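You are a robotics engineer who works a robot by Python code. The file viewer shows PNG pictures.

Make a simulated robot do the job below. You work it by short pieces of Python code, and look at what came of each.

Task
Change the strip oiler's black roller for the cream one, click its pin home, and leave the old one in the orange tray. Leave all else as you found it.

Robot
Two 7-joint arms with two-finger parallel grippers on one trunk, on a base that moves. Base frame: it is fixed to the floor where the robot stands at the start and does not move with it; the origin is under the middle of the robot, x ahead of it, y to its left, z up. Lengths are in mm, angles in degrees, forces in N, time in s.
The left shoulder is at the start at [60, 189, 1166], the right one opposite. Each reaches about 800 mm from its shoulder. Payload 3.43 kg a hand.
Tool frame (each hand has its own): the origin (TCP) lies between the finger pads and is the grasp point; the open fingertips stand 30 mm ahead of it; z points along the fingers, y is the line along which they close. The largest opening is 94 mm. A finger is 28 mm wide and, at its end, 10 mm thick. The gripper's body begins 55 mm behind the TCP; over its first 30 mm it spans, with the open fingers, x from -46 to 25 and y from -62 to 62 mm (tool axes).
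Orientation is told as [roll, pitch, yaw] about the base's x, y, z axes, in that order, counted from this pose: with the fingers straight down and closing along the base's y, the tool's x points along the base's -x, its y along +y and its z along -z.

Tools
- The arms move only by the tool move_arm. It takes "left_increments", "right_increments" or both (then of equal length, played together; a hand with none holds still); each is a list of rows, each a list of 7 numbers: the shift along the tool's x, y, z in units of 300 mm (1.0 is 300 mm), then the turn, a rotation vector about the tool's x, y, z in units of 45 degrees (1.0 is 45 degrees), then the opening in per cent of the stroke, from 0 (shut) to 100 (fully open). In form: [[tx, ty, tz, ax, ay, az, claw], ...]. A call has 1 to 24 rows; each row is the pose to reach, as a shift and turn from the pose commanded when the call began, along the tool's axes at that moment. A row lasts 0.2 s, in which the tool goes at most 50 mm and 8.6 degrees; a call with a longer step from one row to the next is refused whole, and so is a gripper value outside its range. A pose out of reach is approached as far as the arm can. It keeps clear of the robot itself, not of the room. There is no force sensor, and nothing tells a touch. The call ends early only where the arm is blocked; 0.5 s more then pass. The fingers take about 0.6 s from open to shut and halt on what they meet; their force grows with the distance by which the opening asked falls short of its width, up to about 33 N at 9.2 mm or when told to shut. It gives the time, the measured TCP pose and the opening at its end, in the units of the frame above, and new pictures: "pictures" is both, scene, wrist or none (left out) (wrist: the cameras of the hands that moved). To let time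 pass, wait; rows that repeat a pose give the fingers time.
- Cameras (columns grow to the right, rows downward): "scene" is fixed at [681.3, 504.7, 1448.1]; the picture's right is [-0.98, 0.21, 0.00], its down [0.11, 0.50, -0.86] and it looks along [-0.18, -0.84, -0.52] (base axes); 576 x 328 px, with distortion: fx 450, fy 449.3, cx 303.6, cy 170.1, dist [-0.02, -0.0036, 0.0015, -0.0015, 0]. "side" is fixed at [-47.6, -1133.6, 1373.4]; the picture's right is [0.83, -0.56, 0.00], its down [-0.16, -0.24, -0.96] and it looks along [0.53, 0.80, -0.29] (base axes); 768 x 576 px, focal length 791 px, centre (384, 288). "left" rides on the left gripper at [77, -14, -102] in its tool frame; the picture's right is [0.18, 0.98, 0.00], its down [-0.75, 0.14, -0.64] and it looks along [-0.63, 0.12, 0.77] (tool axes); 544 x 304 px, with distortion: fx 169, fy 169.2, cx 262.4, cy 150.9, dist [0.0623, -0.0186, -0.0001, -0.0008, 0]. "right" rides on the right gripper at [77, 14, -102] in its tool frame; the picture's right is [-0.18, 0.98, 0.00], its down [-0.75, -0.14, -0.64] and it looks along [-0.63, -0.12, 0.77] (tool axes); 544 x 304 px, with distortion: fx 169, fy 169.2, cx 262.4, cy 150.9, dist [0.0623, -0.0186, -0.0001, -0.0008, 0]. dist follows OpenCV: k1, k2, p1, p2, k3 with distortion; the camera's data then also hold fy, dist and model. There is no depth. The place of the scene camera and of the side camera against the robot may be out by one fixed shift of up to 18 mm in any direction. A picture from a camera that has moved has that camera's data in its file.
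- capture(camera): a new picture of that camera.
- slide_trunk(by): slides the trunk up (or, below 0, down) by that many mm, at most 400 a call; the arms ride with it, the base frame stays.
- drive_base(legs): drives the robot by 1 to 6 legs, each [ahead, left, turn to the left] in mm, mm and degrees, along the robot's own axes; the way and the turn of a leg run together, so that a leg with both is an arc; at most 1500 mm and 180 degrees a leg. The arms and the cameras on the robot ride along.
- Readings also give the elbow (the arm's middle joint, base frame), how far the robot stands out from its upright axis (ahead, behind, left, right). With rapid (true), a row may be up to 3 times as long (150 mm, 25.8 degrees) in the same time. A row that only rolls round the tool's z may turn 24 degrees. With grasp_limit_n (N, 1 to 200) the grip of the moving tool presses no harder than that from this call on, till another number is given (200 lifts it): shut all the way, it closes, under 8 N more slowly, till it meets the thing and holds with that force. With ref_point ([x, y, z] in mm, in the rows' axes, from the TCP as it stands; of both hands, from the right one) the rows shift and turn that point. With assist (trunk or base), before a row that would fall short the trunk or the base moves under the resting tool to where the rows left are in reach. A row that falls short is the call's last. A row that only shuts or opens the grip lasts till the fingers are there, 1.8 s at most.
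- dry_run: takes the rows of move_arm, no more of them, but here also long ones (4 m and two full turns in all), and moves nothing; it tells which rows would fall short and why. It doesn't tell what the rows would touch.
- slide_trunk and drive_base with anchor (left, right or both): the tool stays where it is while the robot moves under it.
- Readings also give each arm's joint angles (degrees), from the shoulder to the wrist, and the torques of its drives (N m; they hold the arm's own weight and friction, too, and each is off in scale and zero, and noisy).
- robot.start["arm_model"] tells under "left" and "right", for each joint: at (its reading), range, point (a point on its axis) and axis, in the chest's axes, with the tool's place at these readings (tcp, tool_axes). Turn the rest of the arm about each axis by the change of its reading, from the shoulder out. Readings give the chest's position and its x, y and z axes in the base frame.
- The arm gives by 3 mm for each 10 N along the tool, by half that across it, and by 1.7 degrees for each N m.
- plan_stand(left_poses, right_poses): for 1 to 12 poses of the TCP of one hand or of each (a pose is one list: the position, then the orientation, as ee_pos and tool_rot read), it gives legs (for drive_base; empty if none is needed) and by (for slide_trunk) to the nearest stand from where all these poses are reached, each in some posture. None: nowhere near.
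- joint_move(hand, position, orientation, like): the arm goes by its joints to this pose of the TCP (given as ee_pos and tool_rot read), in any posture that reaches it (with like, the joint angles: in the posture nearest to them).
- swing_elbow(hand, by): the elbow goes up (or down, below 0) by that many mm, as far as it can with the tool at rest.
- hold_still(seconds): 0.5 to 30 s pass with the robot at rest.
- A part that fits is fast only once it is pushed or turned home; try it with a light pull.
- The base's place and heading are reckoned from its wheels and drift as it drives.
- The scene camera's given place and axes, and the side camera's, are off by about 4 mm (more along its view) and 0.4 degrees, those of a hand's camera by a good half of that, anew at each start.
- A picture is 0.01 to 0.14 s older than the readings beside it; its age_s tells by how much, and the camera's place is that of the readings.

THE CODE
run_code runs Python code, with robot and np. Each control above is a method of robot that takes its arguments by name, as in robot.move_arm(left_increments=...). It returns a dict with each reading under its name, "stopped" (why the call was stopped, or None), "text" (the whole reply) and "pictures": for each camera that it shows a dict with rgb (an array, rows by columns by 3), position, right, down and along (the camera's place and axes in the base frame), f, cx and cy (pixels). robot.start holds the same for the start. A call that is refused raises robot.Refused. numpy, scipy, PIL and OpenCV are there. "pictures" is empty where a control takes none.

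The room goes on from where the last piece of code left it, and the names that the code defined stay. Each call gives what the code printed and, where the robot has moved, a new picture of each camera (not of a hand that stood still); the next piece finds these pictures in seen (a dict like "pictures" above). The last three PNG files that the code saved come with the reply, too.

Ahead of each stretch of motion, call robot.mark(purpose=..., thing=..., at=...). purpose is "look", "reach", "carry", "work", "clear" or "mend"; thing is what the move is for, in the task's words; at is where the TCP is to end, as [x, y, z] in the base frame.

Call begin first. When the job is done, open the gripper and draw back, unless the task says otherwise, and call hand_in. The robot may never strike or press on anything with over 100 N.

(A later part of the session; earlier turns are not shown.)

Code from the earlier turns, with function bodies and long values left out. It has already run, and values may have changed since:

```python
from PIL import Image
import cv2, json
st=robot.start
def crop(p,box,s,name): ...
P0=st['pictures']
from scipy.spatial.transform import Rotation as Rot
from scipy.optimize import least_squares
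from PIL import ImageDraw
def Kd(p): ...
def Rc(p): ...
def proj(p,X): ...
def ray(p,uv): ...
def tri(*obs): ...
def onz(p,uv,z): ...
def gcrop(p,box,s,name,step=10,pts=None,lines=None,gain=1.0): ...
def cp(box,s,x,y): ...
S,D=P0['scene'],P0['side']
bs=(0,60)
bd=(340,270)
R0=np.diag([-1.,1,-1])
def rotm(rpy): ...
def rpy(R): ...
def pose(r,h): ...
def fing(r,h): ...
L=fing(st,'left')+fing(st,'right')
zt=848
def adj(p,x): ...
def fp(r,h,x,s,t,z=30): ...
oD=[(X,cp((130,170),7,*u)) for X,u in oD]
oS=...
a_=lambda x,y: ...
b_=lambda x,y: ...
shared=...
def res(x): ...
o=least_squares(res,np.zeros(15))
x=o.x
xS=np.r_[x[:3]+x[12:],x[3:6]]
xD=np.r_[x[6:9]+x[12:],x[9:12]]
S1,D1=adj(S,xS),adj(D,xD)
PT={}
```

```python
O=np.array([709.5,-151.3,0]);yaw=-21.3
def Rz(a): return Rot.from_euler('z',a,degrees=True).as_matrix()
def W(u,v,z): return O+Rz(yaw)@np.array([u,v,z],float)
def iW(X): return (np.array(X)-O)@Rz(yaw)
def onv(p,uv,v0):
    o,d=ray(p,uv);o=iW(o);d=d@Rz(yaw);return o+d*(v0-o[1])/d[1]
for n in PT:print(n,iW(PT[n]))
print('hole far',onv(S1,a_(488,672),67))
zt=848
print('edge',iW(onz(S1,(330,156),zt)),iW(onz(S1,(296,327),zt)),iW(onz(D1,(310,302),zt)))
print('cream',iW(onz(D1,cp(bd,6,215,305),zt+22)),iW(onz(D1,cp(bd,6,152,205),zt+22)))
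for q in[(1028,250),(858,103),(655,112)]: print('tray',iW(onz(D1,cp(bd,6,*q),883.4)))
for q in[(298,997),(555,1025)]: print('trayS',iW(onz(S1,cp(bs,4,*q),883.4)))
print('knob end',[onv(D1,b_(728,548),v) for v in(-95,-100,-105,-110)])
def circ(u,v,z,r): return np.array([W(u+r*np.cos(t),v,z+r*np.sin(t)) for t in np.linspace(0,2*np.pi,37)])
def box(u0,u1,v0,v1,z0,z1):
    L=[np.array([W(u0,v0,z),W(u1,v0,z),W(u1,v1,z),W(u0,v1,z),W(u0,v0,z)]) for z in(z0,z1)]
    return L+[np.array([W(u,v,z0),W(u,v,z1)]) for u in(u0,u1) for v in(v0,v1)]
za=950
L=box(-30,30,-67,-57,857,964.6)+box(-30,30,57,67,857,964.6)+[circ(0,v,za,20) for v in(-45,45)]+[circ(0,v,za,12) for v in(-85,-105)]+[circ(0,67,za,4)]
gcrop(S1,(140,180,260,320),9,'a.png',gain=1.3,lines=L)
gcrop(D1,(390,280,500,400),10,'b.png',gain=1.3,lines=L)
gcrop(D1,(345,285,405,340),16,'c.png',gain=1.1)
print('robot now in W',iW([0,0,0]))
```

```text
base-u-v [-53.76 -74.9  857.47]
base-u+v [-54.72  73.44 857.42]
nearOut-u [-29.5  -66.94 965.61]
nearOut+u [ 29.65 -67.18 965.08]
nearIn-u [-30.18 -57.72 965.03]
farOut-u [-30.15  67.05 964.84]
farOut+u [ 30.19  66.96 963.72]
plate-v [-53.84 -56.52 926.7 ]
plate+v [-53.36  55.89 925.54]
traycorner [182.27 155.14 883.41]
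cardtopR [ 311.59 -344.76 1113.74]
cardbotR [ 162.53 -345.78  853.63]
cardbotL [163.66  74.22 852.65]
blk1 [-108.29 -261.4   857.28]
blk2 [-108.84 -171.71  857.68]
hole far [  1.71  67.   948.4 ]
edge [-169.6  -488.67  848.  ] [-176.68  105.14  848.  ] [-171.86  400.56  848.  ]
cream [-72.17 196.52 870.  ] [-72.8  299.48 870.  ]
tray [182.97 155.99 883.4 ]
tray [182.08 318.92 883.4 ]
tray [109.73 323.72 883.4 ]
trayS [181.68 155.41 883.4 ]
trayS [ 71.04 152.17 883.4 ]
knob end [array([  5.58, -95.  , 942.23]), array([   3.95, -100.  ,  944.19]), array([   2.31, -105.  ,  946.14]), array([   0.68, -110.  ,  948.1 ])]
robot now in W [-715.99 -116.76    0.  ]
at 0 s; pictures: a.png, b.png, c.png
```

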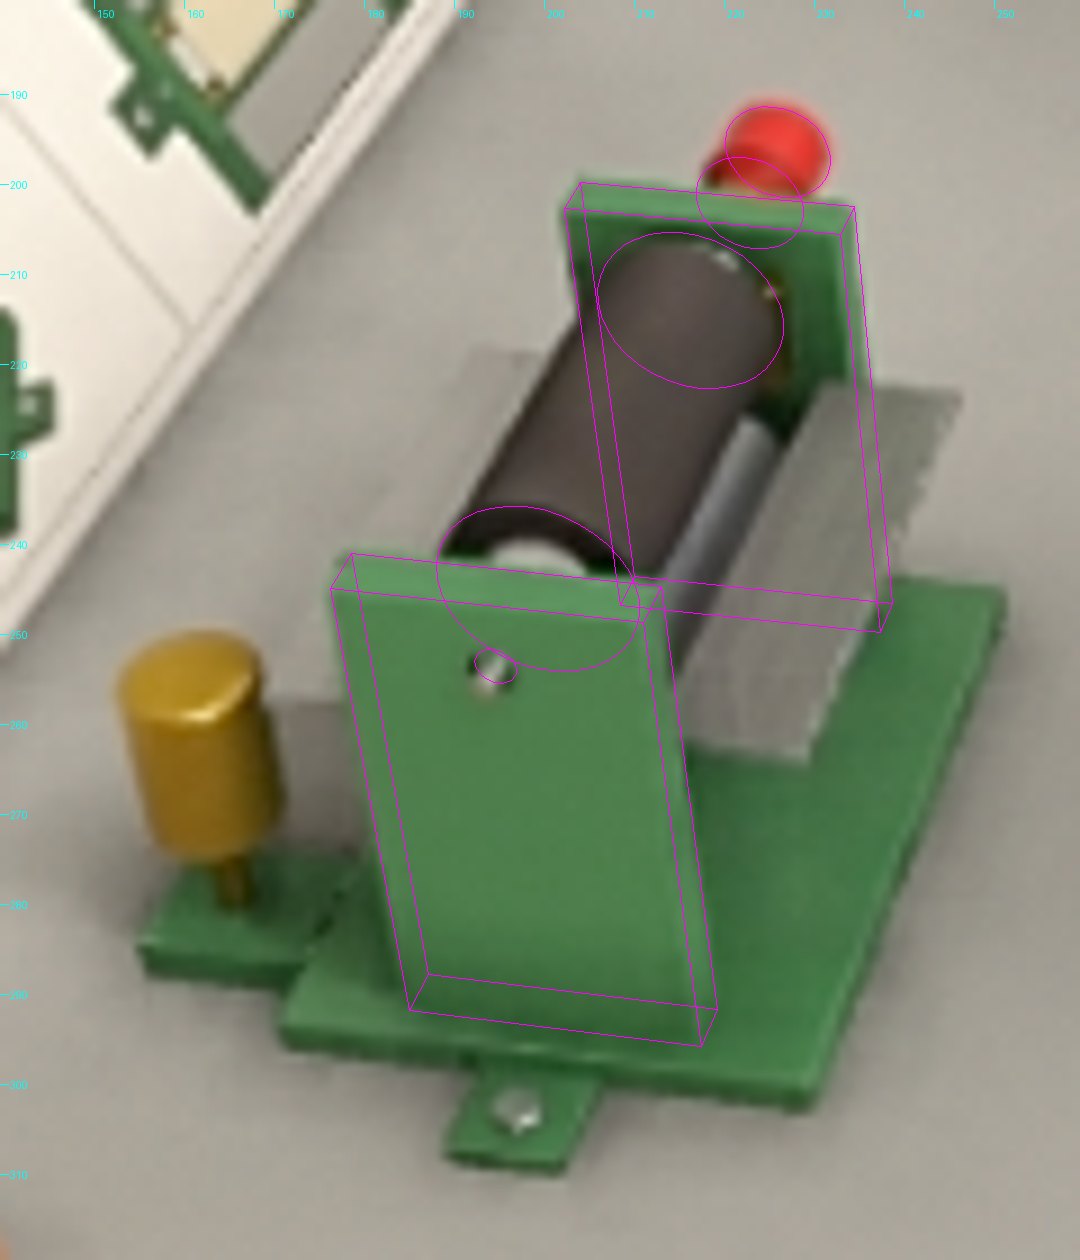

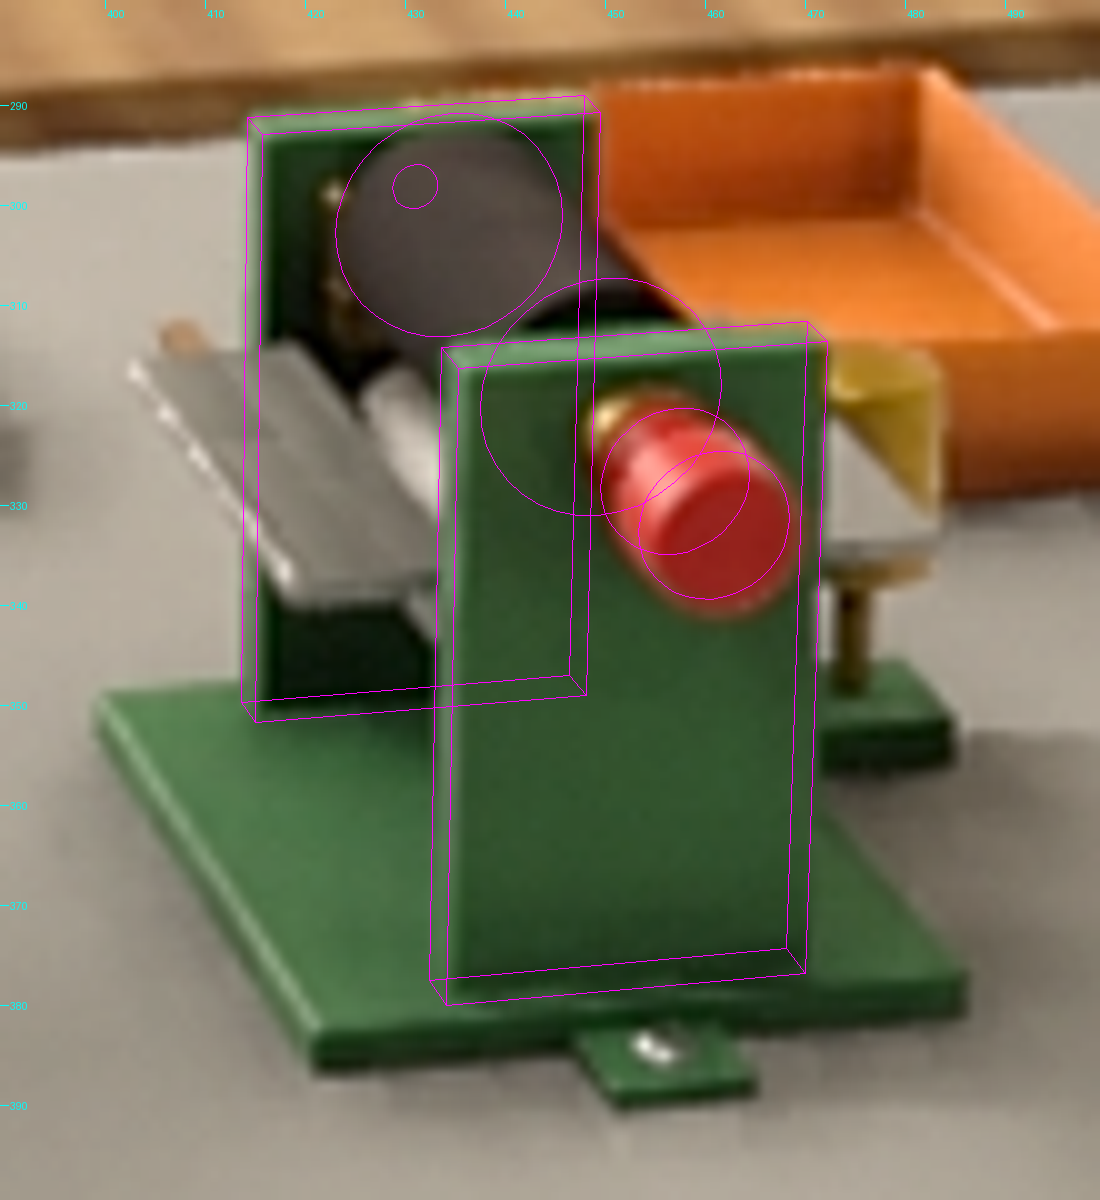

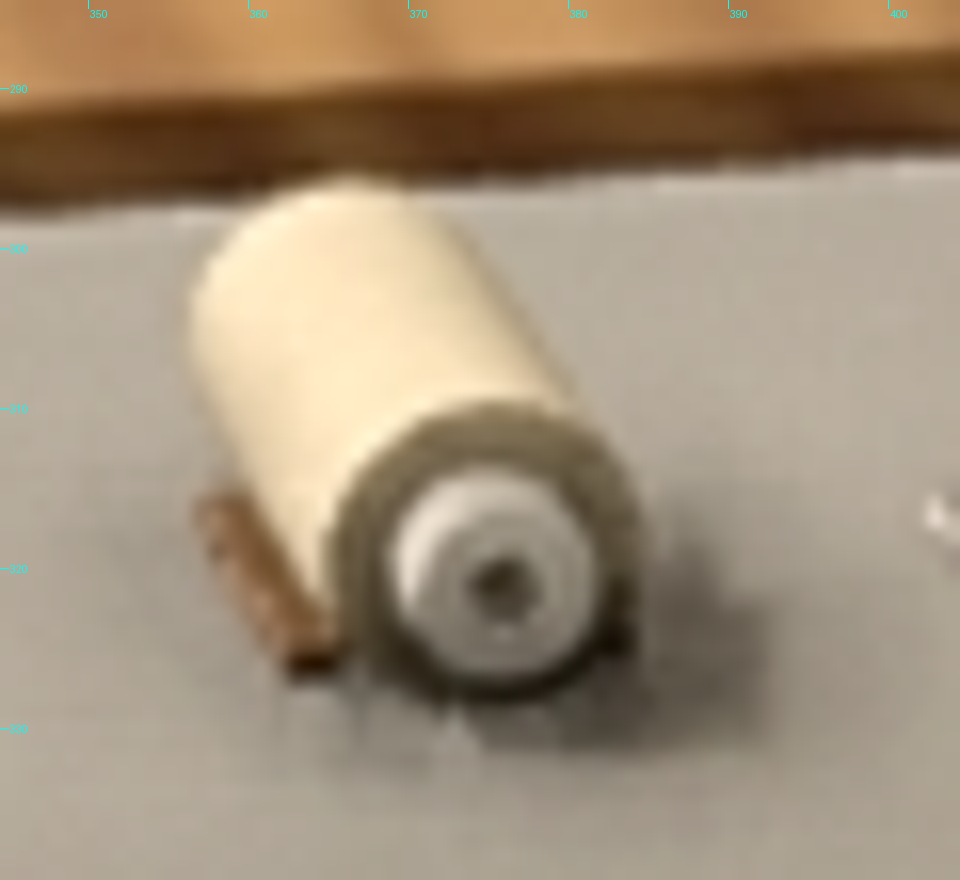

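```python
AM=st['arm_model']
def fk(h,q):
    m=AM[h];R=np.eye(3);t=np.zeros(3);pts=[]
    for i in range(7):
        a=np.array(m['axis'][i]);a/=np.linalg.norm(a);p=np.array(m['point'][i]);pts.append(R@p+t)
        Ri=Rot.from_rotvec(a*np.radians(q[i]-m['at'][i])).as_matrix()
        t=R@(p-Ri@p)+t;R=R@Ri
    return R@np.array(m['tcp'])+t,R@np.array(m['tool_axes']).T,pts
def ik(h,p,R,q0=None):
    m=AM[h];rg=np.array(m['range']);q0=np.array(m['at'] if q0 is None else q0)
    def f(q):
        a,B,_=fk(h,q);return np.r_[a-p,Rot.from_matrix(B@R.T).as_rotvec()*300,0.3*(q-rg.mean(1))/(rg[:,1]-rg[:,0])]
    o=least_squares(f,np.clip(q0,rg[:,0]+1,rg[:,1]-1),bounds=(rg[:,0],rg[:,1]));return o.x,np.linalg.norm(o.fun[:6])
for tz in(60,120):
  print('trunk',tz)
  c=np.array([-450,30,1166+tz])
  for h,n,p,y in[('right','knob',(0,-98,955),90),('right','knobhi',(0,-140,1060),90),('right','out',(0,-225,955),90),
   ('left','roller',(0,0,960),-90),('left','rollerhi',(0,30,1080),-90),('left','tray',(125,238,885),-90),('left','trayhi',(110,200,1000),-90),('left','cream',(-72,248,885),-90),('left','creamhi',(-60,248,1020),-90)]:
    q,e=ik(h,np.array(p)-c,rotm([0,0,y]));print(h,n,q,round(e,1))
```

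```text
trunk 60
right knob [ -8.79  36.03  28.61  90.87   0.05  24.53 -81.25] 0.0
right knobhi [ -2.7   21.45  25.6   95.1    0.03  37.89 -87.32] 0.0
right out [  9.66  36.17  28.55  90.65   0.02  24.68 -99.68] 0.0
left roller [-29.28  43.21  24.53  78.47   0.    33.83 -60.72] 0.0
left rollerhi [-25.83  26.72  22.47  84.34  -0.    46.52 -64.18] 0.0
left tray [  2.1   68.25  15.87  53.76  -0.03  42.16 -92.07] 0.0
left trayhi [ -2.19  48.41  18.58  65.55  -0.02  47.5  -87.79] 0.0
left cream [  5.18  39.95  34.7  100.85  -0.27   4.53 -94.92] 0.0
left creamhi [  4.98  18.28  29.57 108.25  -0.06  23.94 -94.94] 0.0
trunk 120
right knob [ -8.8   45.59  29.53  86.17   0.07  18.74 -81.26] 0.0
right knobhi [ -2.7   28.98  27.67  94.05   0.03  29.33 -87.32] 0.0
right out [  9.66  45.72  29.45  85.96   0.03  18.92 -99.68] 0.0
left roller [-29.28  52.18  24.91  74.28   0.01  28.67 -60.73] 0.0
left rollerhi [-25.83  33.13  24.37  84.2   -0.    38.35 -64.18] 0.0
left tray [  2.1   79.88  12.94  46.42  -0.03  40.8  -92.07] 0.0
left trayhi [ -2.19  56.13  18.96  62.84  -0.03  42.1  -87.79] 0.0
left cream [  5.19  51.79  34.51  93.72 -45.3    0.03 -49.9 ] 0.0
left creamhi [  4.99  27.74  31.97 105.28  -0.08  15.04 -94.91] 0.0
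at 0 s; pictures: none, as the robot has not moved
```

```python
rx,ry,rh=st['robot x, y, heading']
T=W(-455,30,0);d=Rz(-rh)@(T-np.array([rx,ry,0]));th=np.radians(yaw-rh)
V=np.array([[np.sin(th)/th,-(1-np.cos(th))/th],[(1-np.cos(th))/th,np.sin(th)/th]])
leg=list(np.linalg.solve(V,d[:2]))+[np.degrees(th)];print(T,leg)
robot.mark(purpose='reach',thing="strip oiler's pin",at=[float(a) for a in W(-110,-194,1144)])
r=robot.drive_base(legs=[[float(a) for a in leg]]);print(r['text'])
```

```text
[296.48  41.93   0.  ] [np.float64(282.64344414739963), np.float64(98.25815660466277), np.float64(-21.400000000000002)]
time: 2.5
left_ee_pos: [650.1, 9.3, 1115.5]
left_tool_rot: [0.0, 0.2, -21.1]
left_gripper_width: 93.8
left_joint angles: [-19.1, -1.7, 14.8, 117.3, 0.0, 49.6, 19.1]
left_joint torques: [0.95, -6.99, -7.22, -4.52, -0.12, -0.01, 0.07]
left_elbow: [474.4, 160.0, 1469.7]
right_ee_pos: [546.2, -289.5, 1145.0]
right_tool_rot: [0.1, 0.3, -21.0]
right_gripper_width: 94.2
right_joint angles: [6.9, -2.2, 9.5, 117.9, 0.0, 54.9, -6.9]
right_joint torques: [0.1, -7.52, -7.05, -4.16, -0.06, 0.08, 0.04]
right_elbow: [334.1, -174.5, 1478.4]
trunk travel left (down, up): [-738.0, 252.0]
robot x, y, heading: [299.7, 46.7, -21.1]
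stands out: [395.0, 251.0, 272.0, 286.0]
chest position: [303.1, 45.2, 1166.2]
chest axes: [[0.9328, -0.3604, -0.0016], [0.3604, 0.9328, 0.0001], [0.0014, -0.0006, 1.0]]
at 2 s; pictures: scene, right, left, side
```

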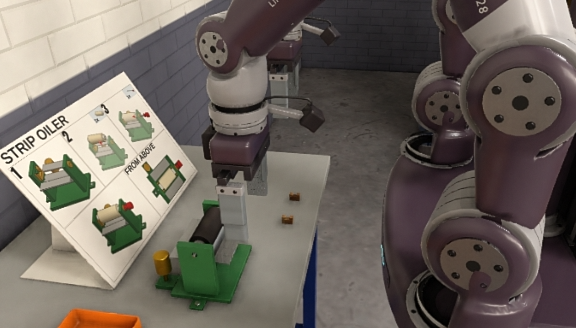

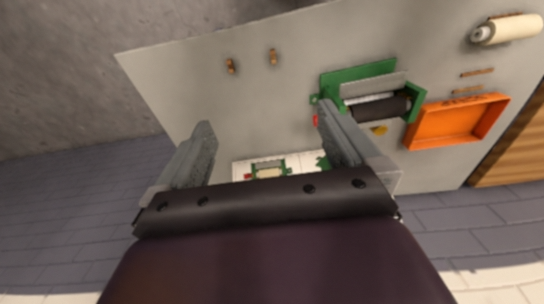

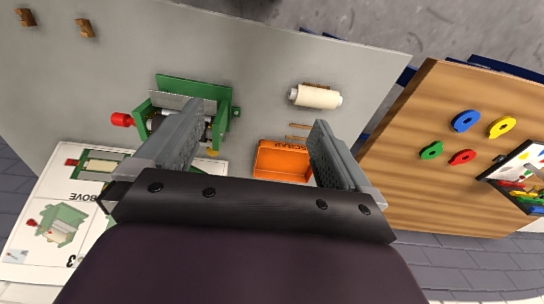

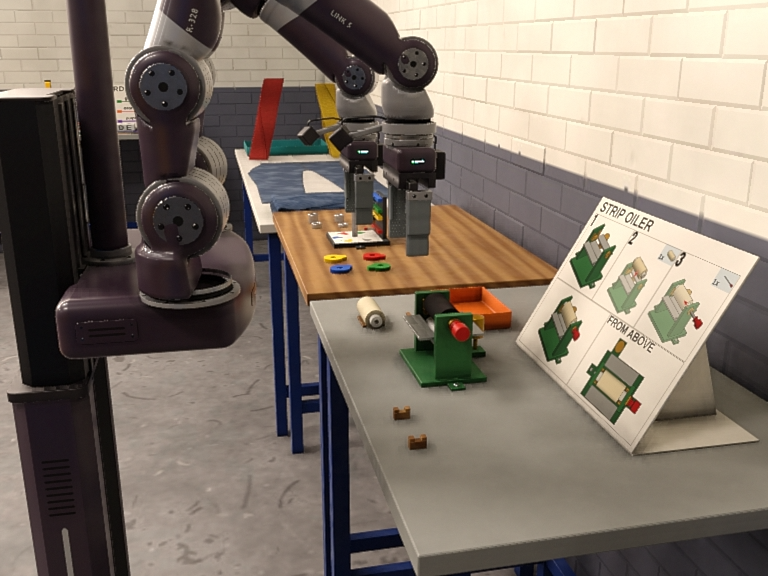

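```python
P1=dict(seen);r1=r
za=948
def model():
    L=box(-30,30,-67,-57,858,964.6)+box(-30,30,57,67,858,964.6)+box(-54.5,54.5,-74.5,74.5,850,858)[:2]
    L+=[circ(0,v,za,19.5) for v in(-45,45)]+[circ(0,v,za,13) for v in(-88,-110)]
    return L
gcrop(P1['right'],(290,0,544,170),5,'a.png',lines=model(),gain=1.2)
gcrop(P1['left'],(90,50,370,200),5,'b.png',lines=model(),gain=1.2)
gcrop(adj(P1['side'],xD),(330,160,450,270),9,'c.png',lines=fing(r,'left')+fing(r,'right'),gain=1.2)
```

```text
at 2 s; pictures: a.png, b.png, c.png
```

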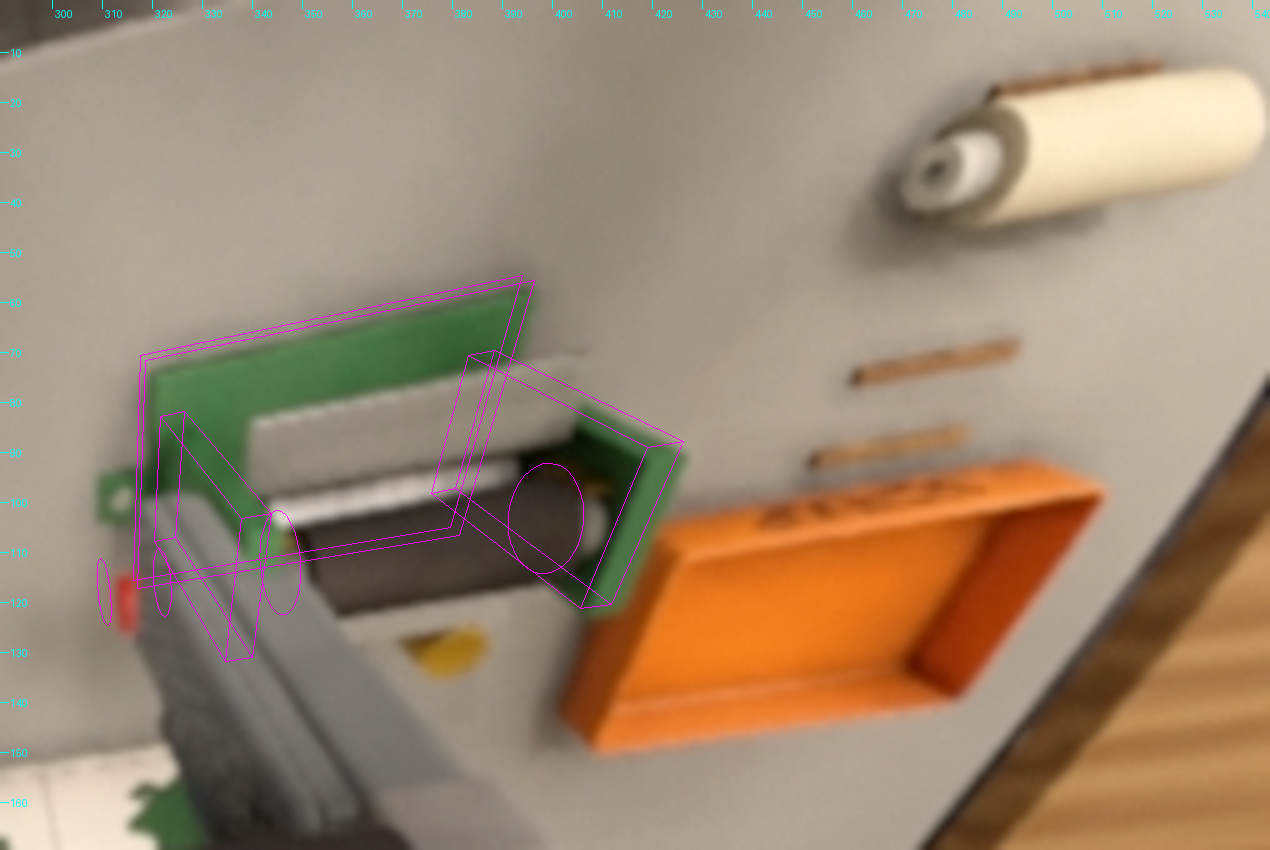

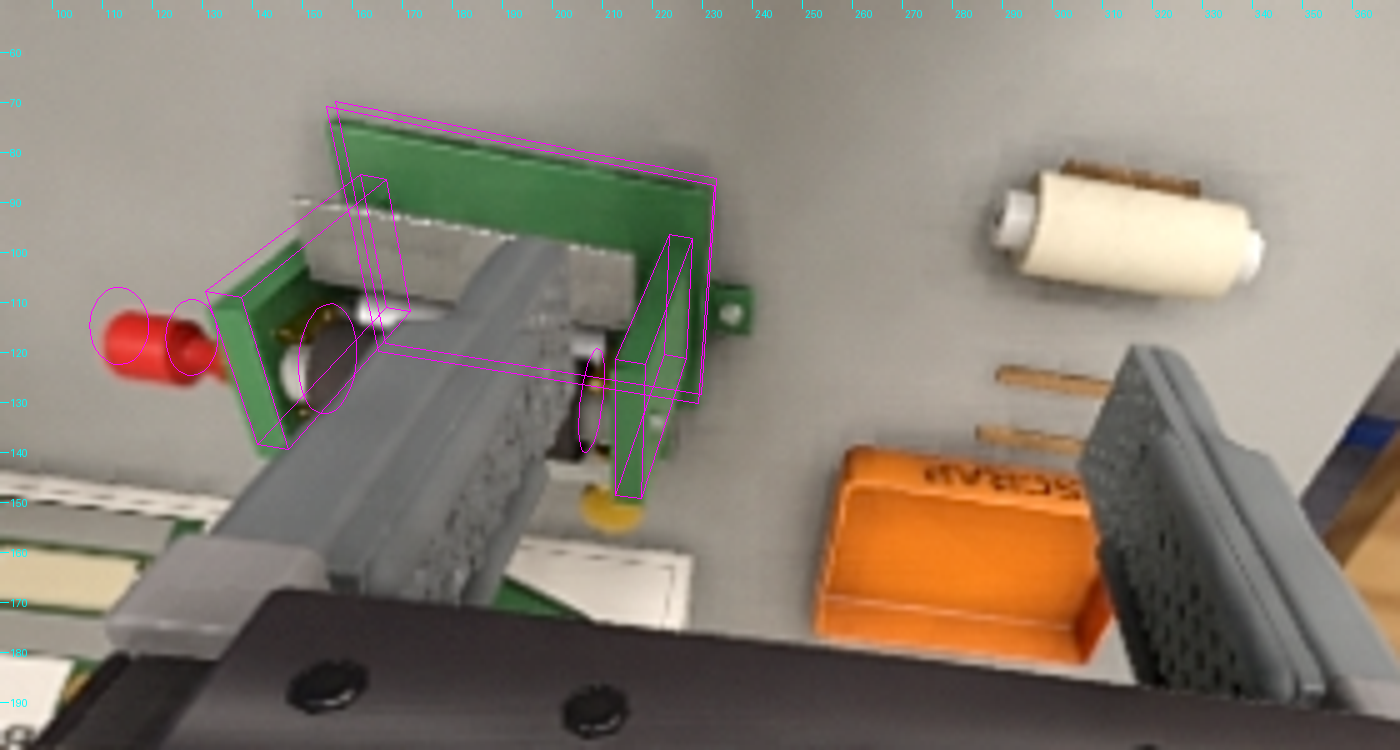

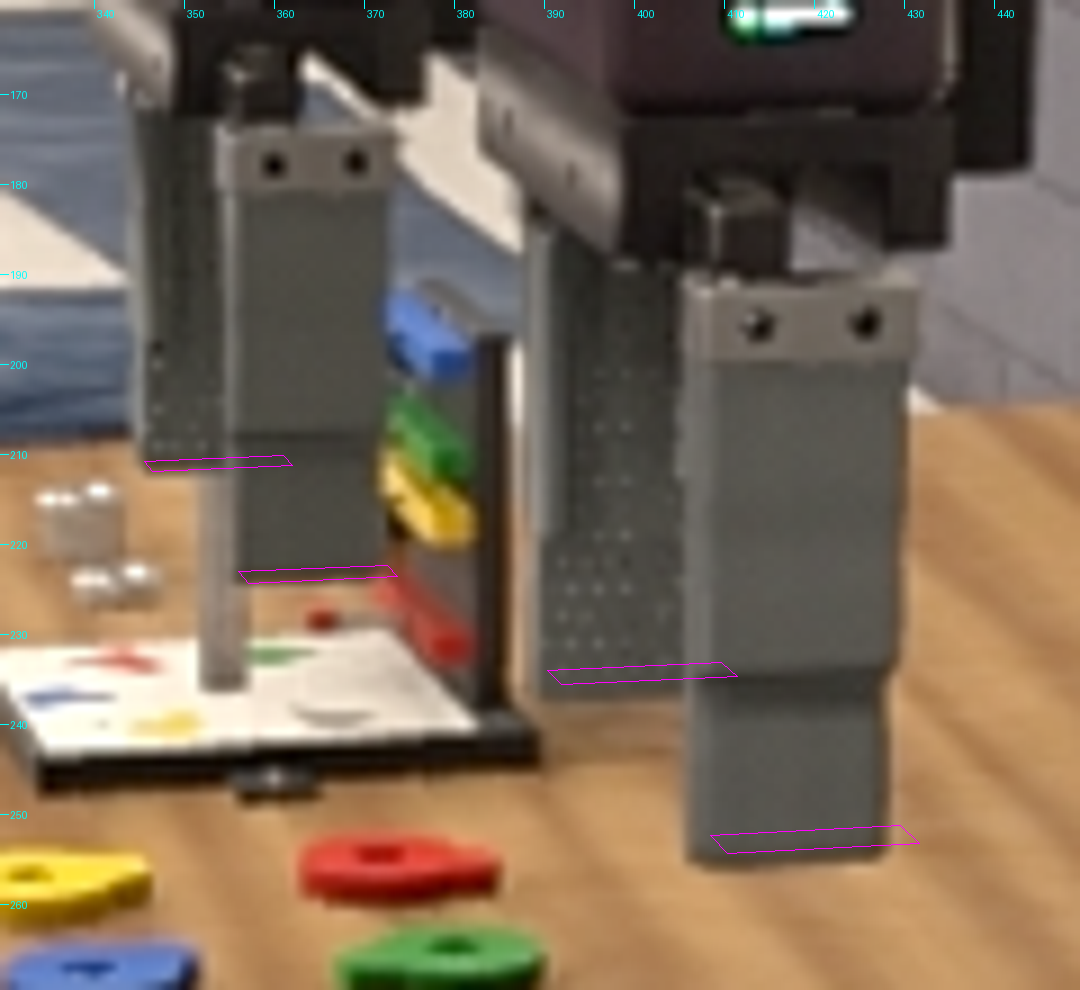

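```python
from scipy.interpolate import CubicSpline
cur=r1; claw={'left':100.,'right':100.}; LOG=[]
def mkrows(p0,Rs,ps,Rt,cl):
    return [[*map(float,Rs.T@(p-p0)/300),*map(float,np.degrees(Rot.from_matrix(Rs.T@R).as_rotvec())/45),float(np.clip(c,0,100))] for p,R,c in zip(ps,Rt,cl)]
def ease(n):
    t=np.arange(1,n+1)/n; return 0.6*(t*t*(3-2*t))+0.4*t
def path(h,pts,R1=None,c1=None,n=8,rnd=0,lin=False):
    """rows from the measured pose through the way points (corners rounded by rnd mm)"""
    p0,Rs=pose(cur,h);R1=Rs if R1 is None else R1;c0=claw[h];c1=c0 if c1 is None else c1
    Q=[p0]+[np.array(p,float) for p in pts];C=[Q[0]]
    for i in range(1,len(Q)-1):
        a,b,c=Q[i-1:i+2];ra=min(rnd,np.linalg.norm(a-b)/2);rc=min(rnd,np.linalg.norm(c-b)/2)
        A=b+(a-b)/np.linalg.norm(a-b)*ra;B=b+(c-b)/np.linalg.norm(c-b)*rc
        C+=[(1-t)**2*A+2*t*(1-t)*b+t*t*B for t in np.linspace(0,1,12)]
    C=np.array(C+[Q[-1]]);sl=np.r_[0,np.cumsum(np.linalg.norm(np.diff(C,axis=0),axis=1)+1e-9)]
    s=np.arange(1,n+1)/n if lin else ease(n)
    ps=np.array([np.interp(s*sl[-1],sl,C[:,k]) for k in range(3)]).T
    rv=Rot.from_matrix(Rs.T@R1).as_rotvec()
    return mkrows(p0,Rs,ps,[Rs@Rot.from_rotvec(rv*t).as_matrix() for t in s],c0+(c1-c0)*s)
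def show(r):
    for h in('left','right'):
        p,R=pose(r,h);print(h,'W',iW(p),'rot',rpy(Rz(-yaw)@R),'w',r[h+'_gripper_width'],'q',r[h+'_joint angles'],'tq',r[h+'_joint torques'])
    print('t',r['time'],'stopped',r['stopped'],'chest',r['chest position'],r['robot x, y, heading'])
def go(left=None,right=None,**kw):
    global cur
    a={}
    if left is not None:a['left_increments']=left
    if right is not None:a['right_increments']=right
    r=robot.move_arm(**a,**kw);cur=r;LOG.append(r)
    if left is not None:claw['left']=left[-1][6]
    if right is not None:claw['right']=right[-1][6]
    show(r);return r
def mark(p,t,at): robot.mark(purpose=p,thing=t,at=[round(float(a),1) for a in at])
RL=lambda:rotm([0,0,yaw-90]);RR=lambda:rotm([0,0,yaw+90])
tl,tr=W(4,70,1050),W(4,-103,1035)
l=path('left',[tl],RL(),85,n=14);rr=path('right',[tr],RR(),75,n=14)
print(robot.dry_run(left_increments=l,right_increments=rr)['text'])
```

```text
every row is in reach
at 2 s; pictures: scene, side
```

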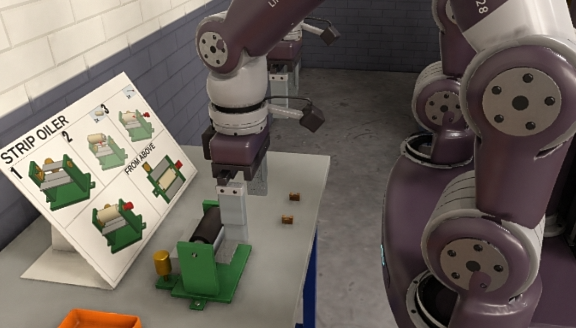

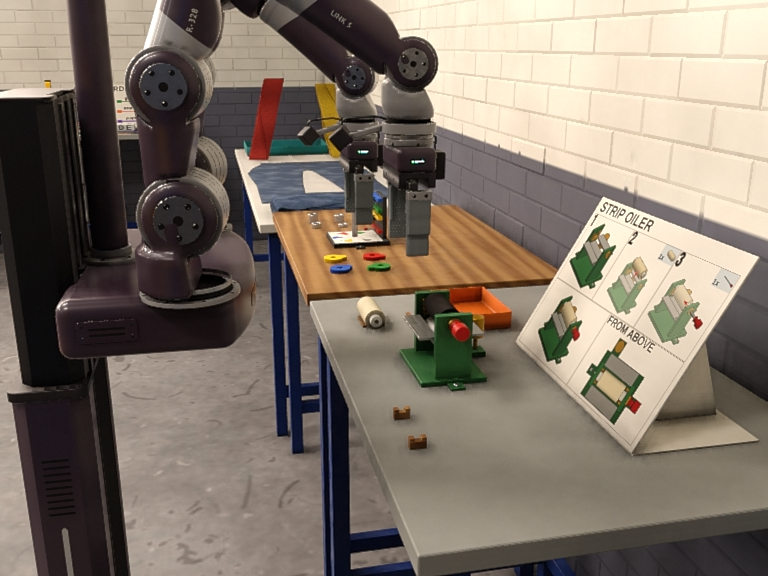

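```python
mark('reach',"strip oiler's pin (right hand) and black roller (left hand)",tr)
r=go(l,rr)
```

```text
left W [   3.01   70.73 1052.5 ] rot [ -0.1   0.2 -90.2] w 80.0 q [-21.5, 25.1, 14.3, 91.7, -0.2, 49.0, -68.8] tq [0.89, -11.81, -9.02, -4.39, -0.12, 0.0, 0.1]
right W [   1.74 -102.47 1035.1 ] rot [-0.3  0.3 89.8] w 71.0 q [-7.6, 22.5, 14.9, 100.1, -0.5, 42.3, -81.5] tq [-0.24, -12.18, -9.12, -3.81, -0.04, 0.05, 0.04]
t 6.6 stopped None chest [303.1, 45.0, 1166.2] [299.7, 46.7, -21.1]
at 7 s; pictures: scene, right, left, side
```

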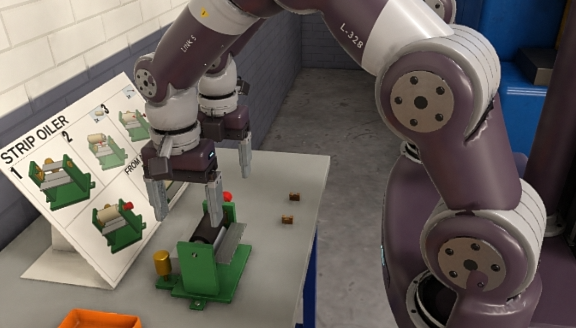

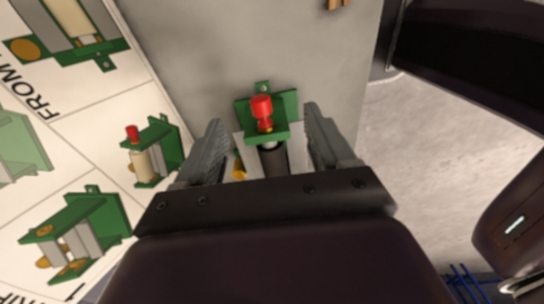

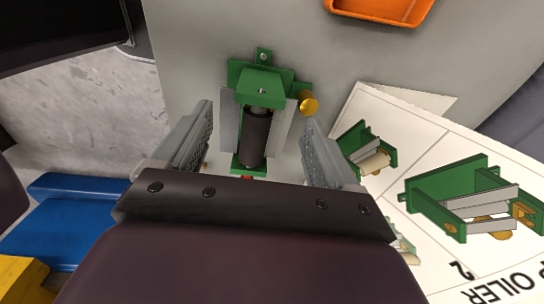

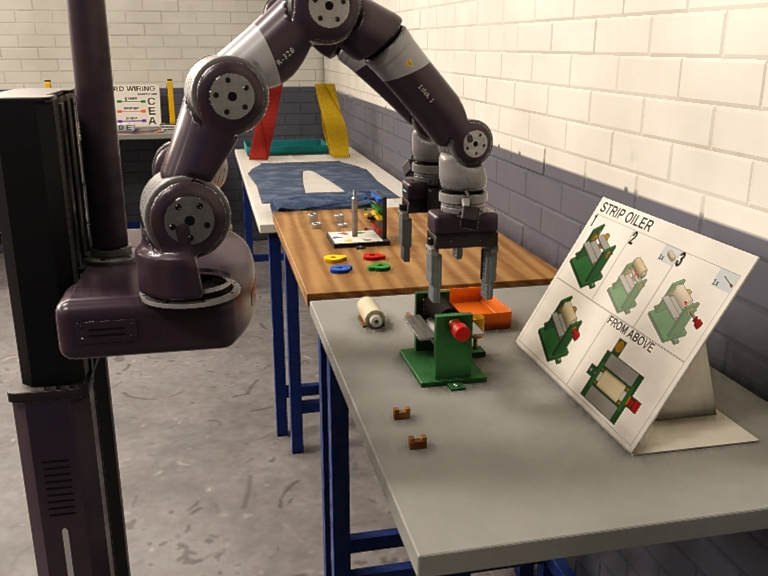

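```python
P2=dict(seen);r2=r
def avg(cam,n=6):
    ps=[robot.capture(camera=cam)['pictures'][cam] for _ in range(n)]
    q=dict(ps[-1]);q['rgb']=np.mean([p['rgb'].astype(float) for p in ps],0).round().astype(np.uint8);return q
for c in P2: P2[c]=avg(c)
gcrop(P2['right'],(200,70,330,190),9,'a.png',gain=1.3)
gcrop(P2['left'],(195,40,330,190),8,'b.png',gain=1.3)
gcrop(P2['right'],(0,0,200,300),5,'c.png',gain=1.0,step=0)
```

```text
at 7 s; pictures: a.png, b.png, c.png
```

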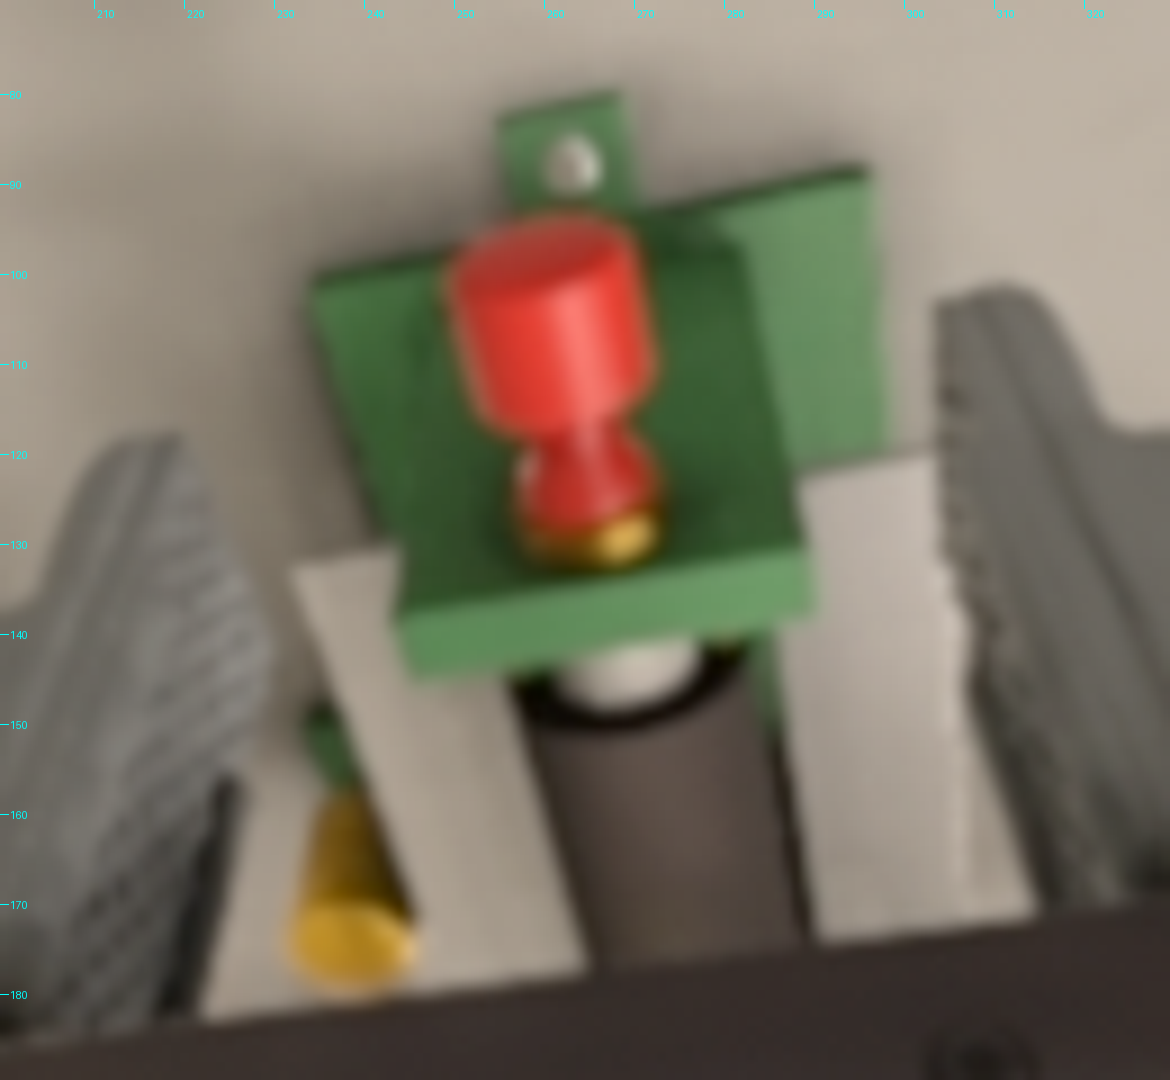

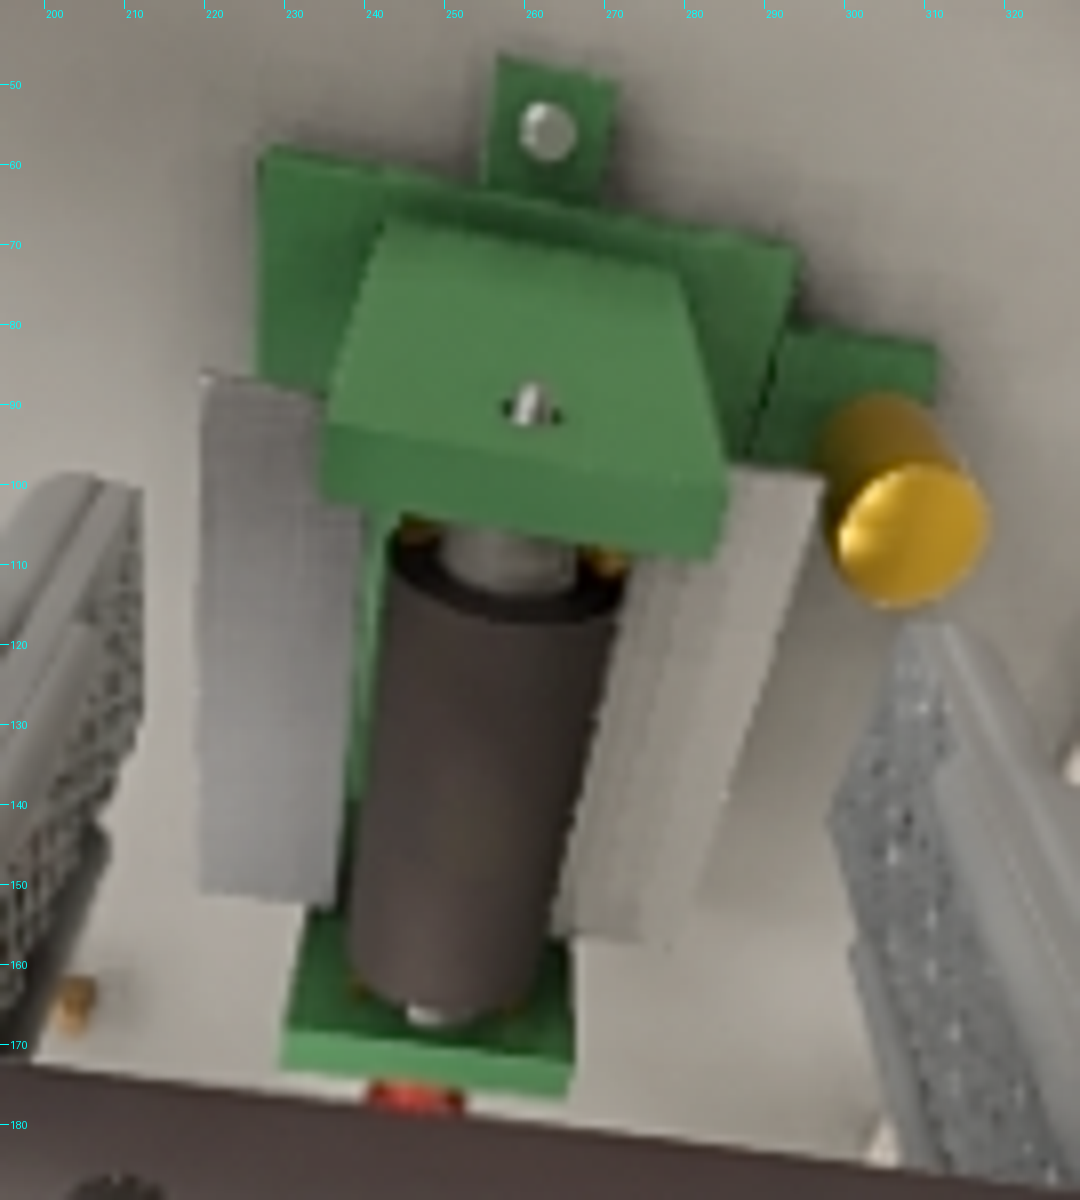

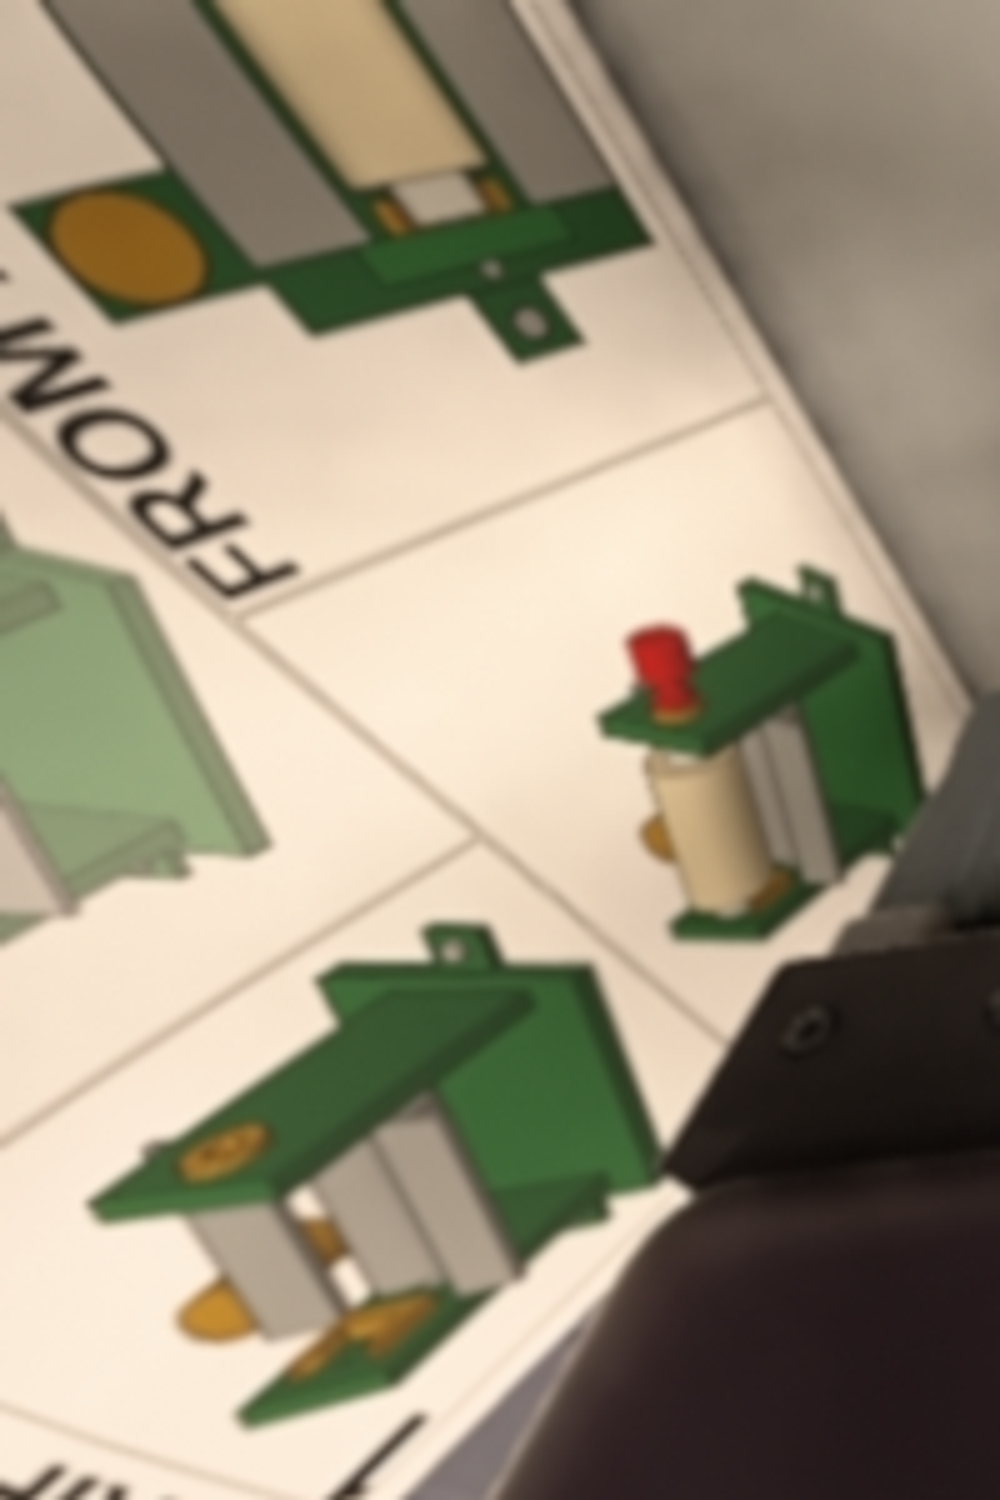

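```python
def blob(p,uv,rad=7):
    g=p['rgb'].astype(float).mean(2);u,v=map(int,np.round(uv));w=g[v-rad:v+rad+1,u-rad-2:u+rad+3]
    m=np.clip(np.percentile(w,55)-w,0,None);m[m<0.35*m.max()]=0;m=np.minimum(m,0.6*m.max());yy,xx=np.mgrid[v-rad:v+rad+1,u-rad-2:u+rad+3]
    return np.array([(m*xx).sum(),(m*yy).sum()])/m.sum()
gcrop(P2['right'],(130,90,400,220),5,'a.png',gain=1.8,lines=fing(r2,'right'))
gcrop(P2['left'],(120,90,390,220),5,'b.png',gain=1.8,lines=fing(r2,'left'))
gcrop(adj(P2['side'],xD),(390,230,510,345),9,'c.png',lines=fing(r2,'left')+fing(r2,'right'),gain=1.2)
for h in('left','right'):
    p,R=pose(r2,h);print(h,R.T@(P2[h]['position']-p),R.T@Rc(P2[h]).T)
```

```text
left [  75.54  -14.21 -101.61] [[ 0.18 -0.76 -0.63]
 [ 0.98  0.14  0.12]
 [-0.   -0.64  0.77]]
right [  75.84   13.54 -103.08] [[-0.19 -0.75 -0.63]
 [ 0.98 -0.14 -0.12]
 [-0.   -0.64  0.77]]
at 7 s; pictures: a.png, b.png, c.png
```

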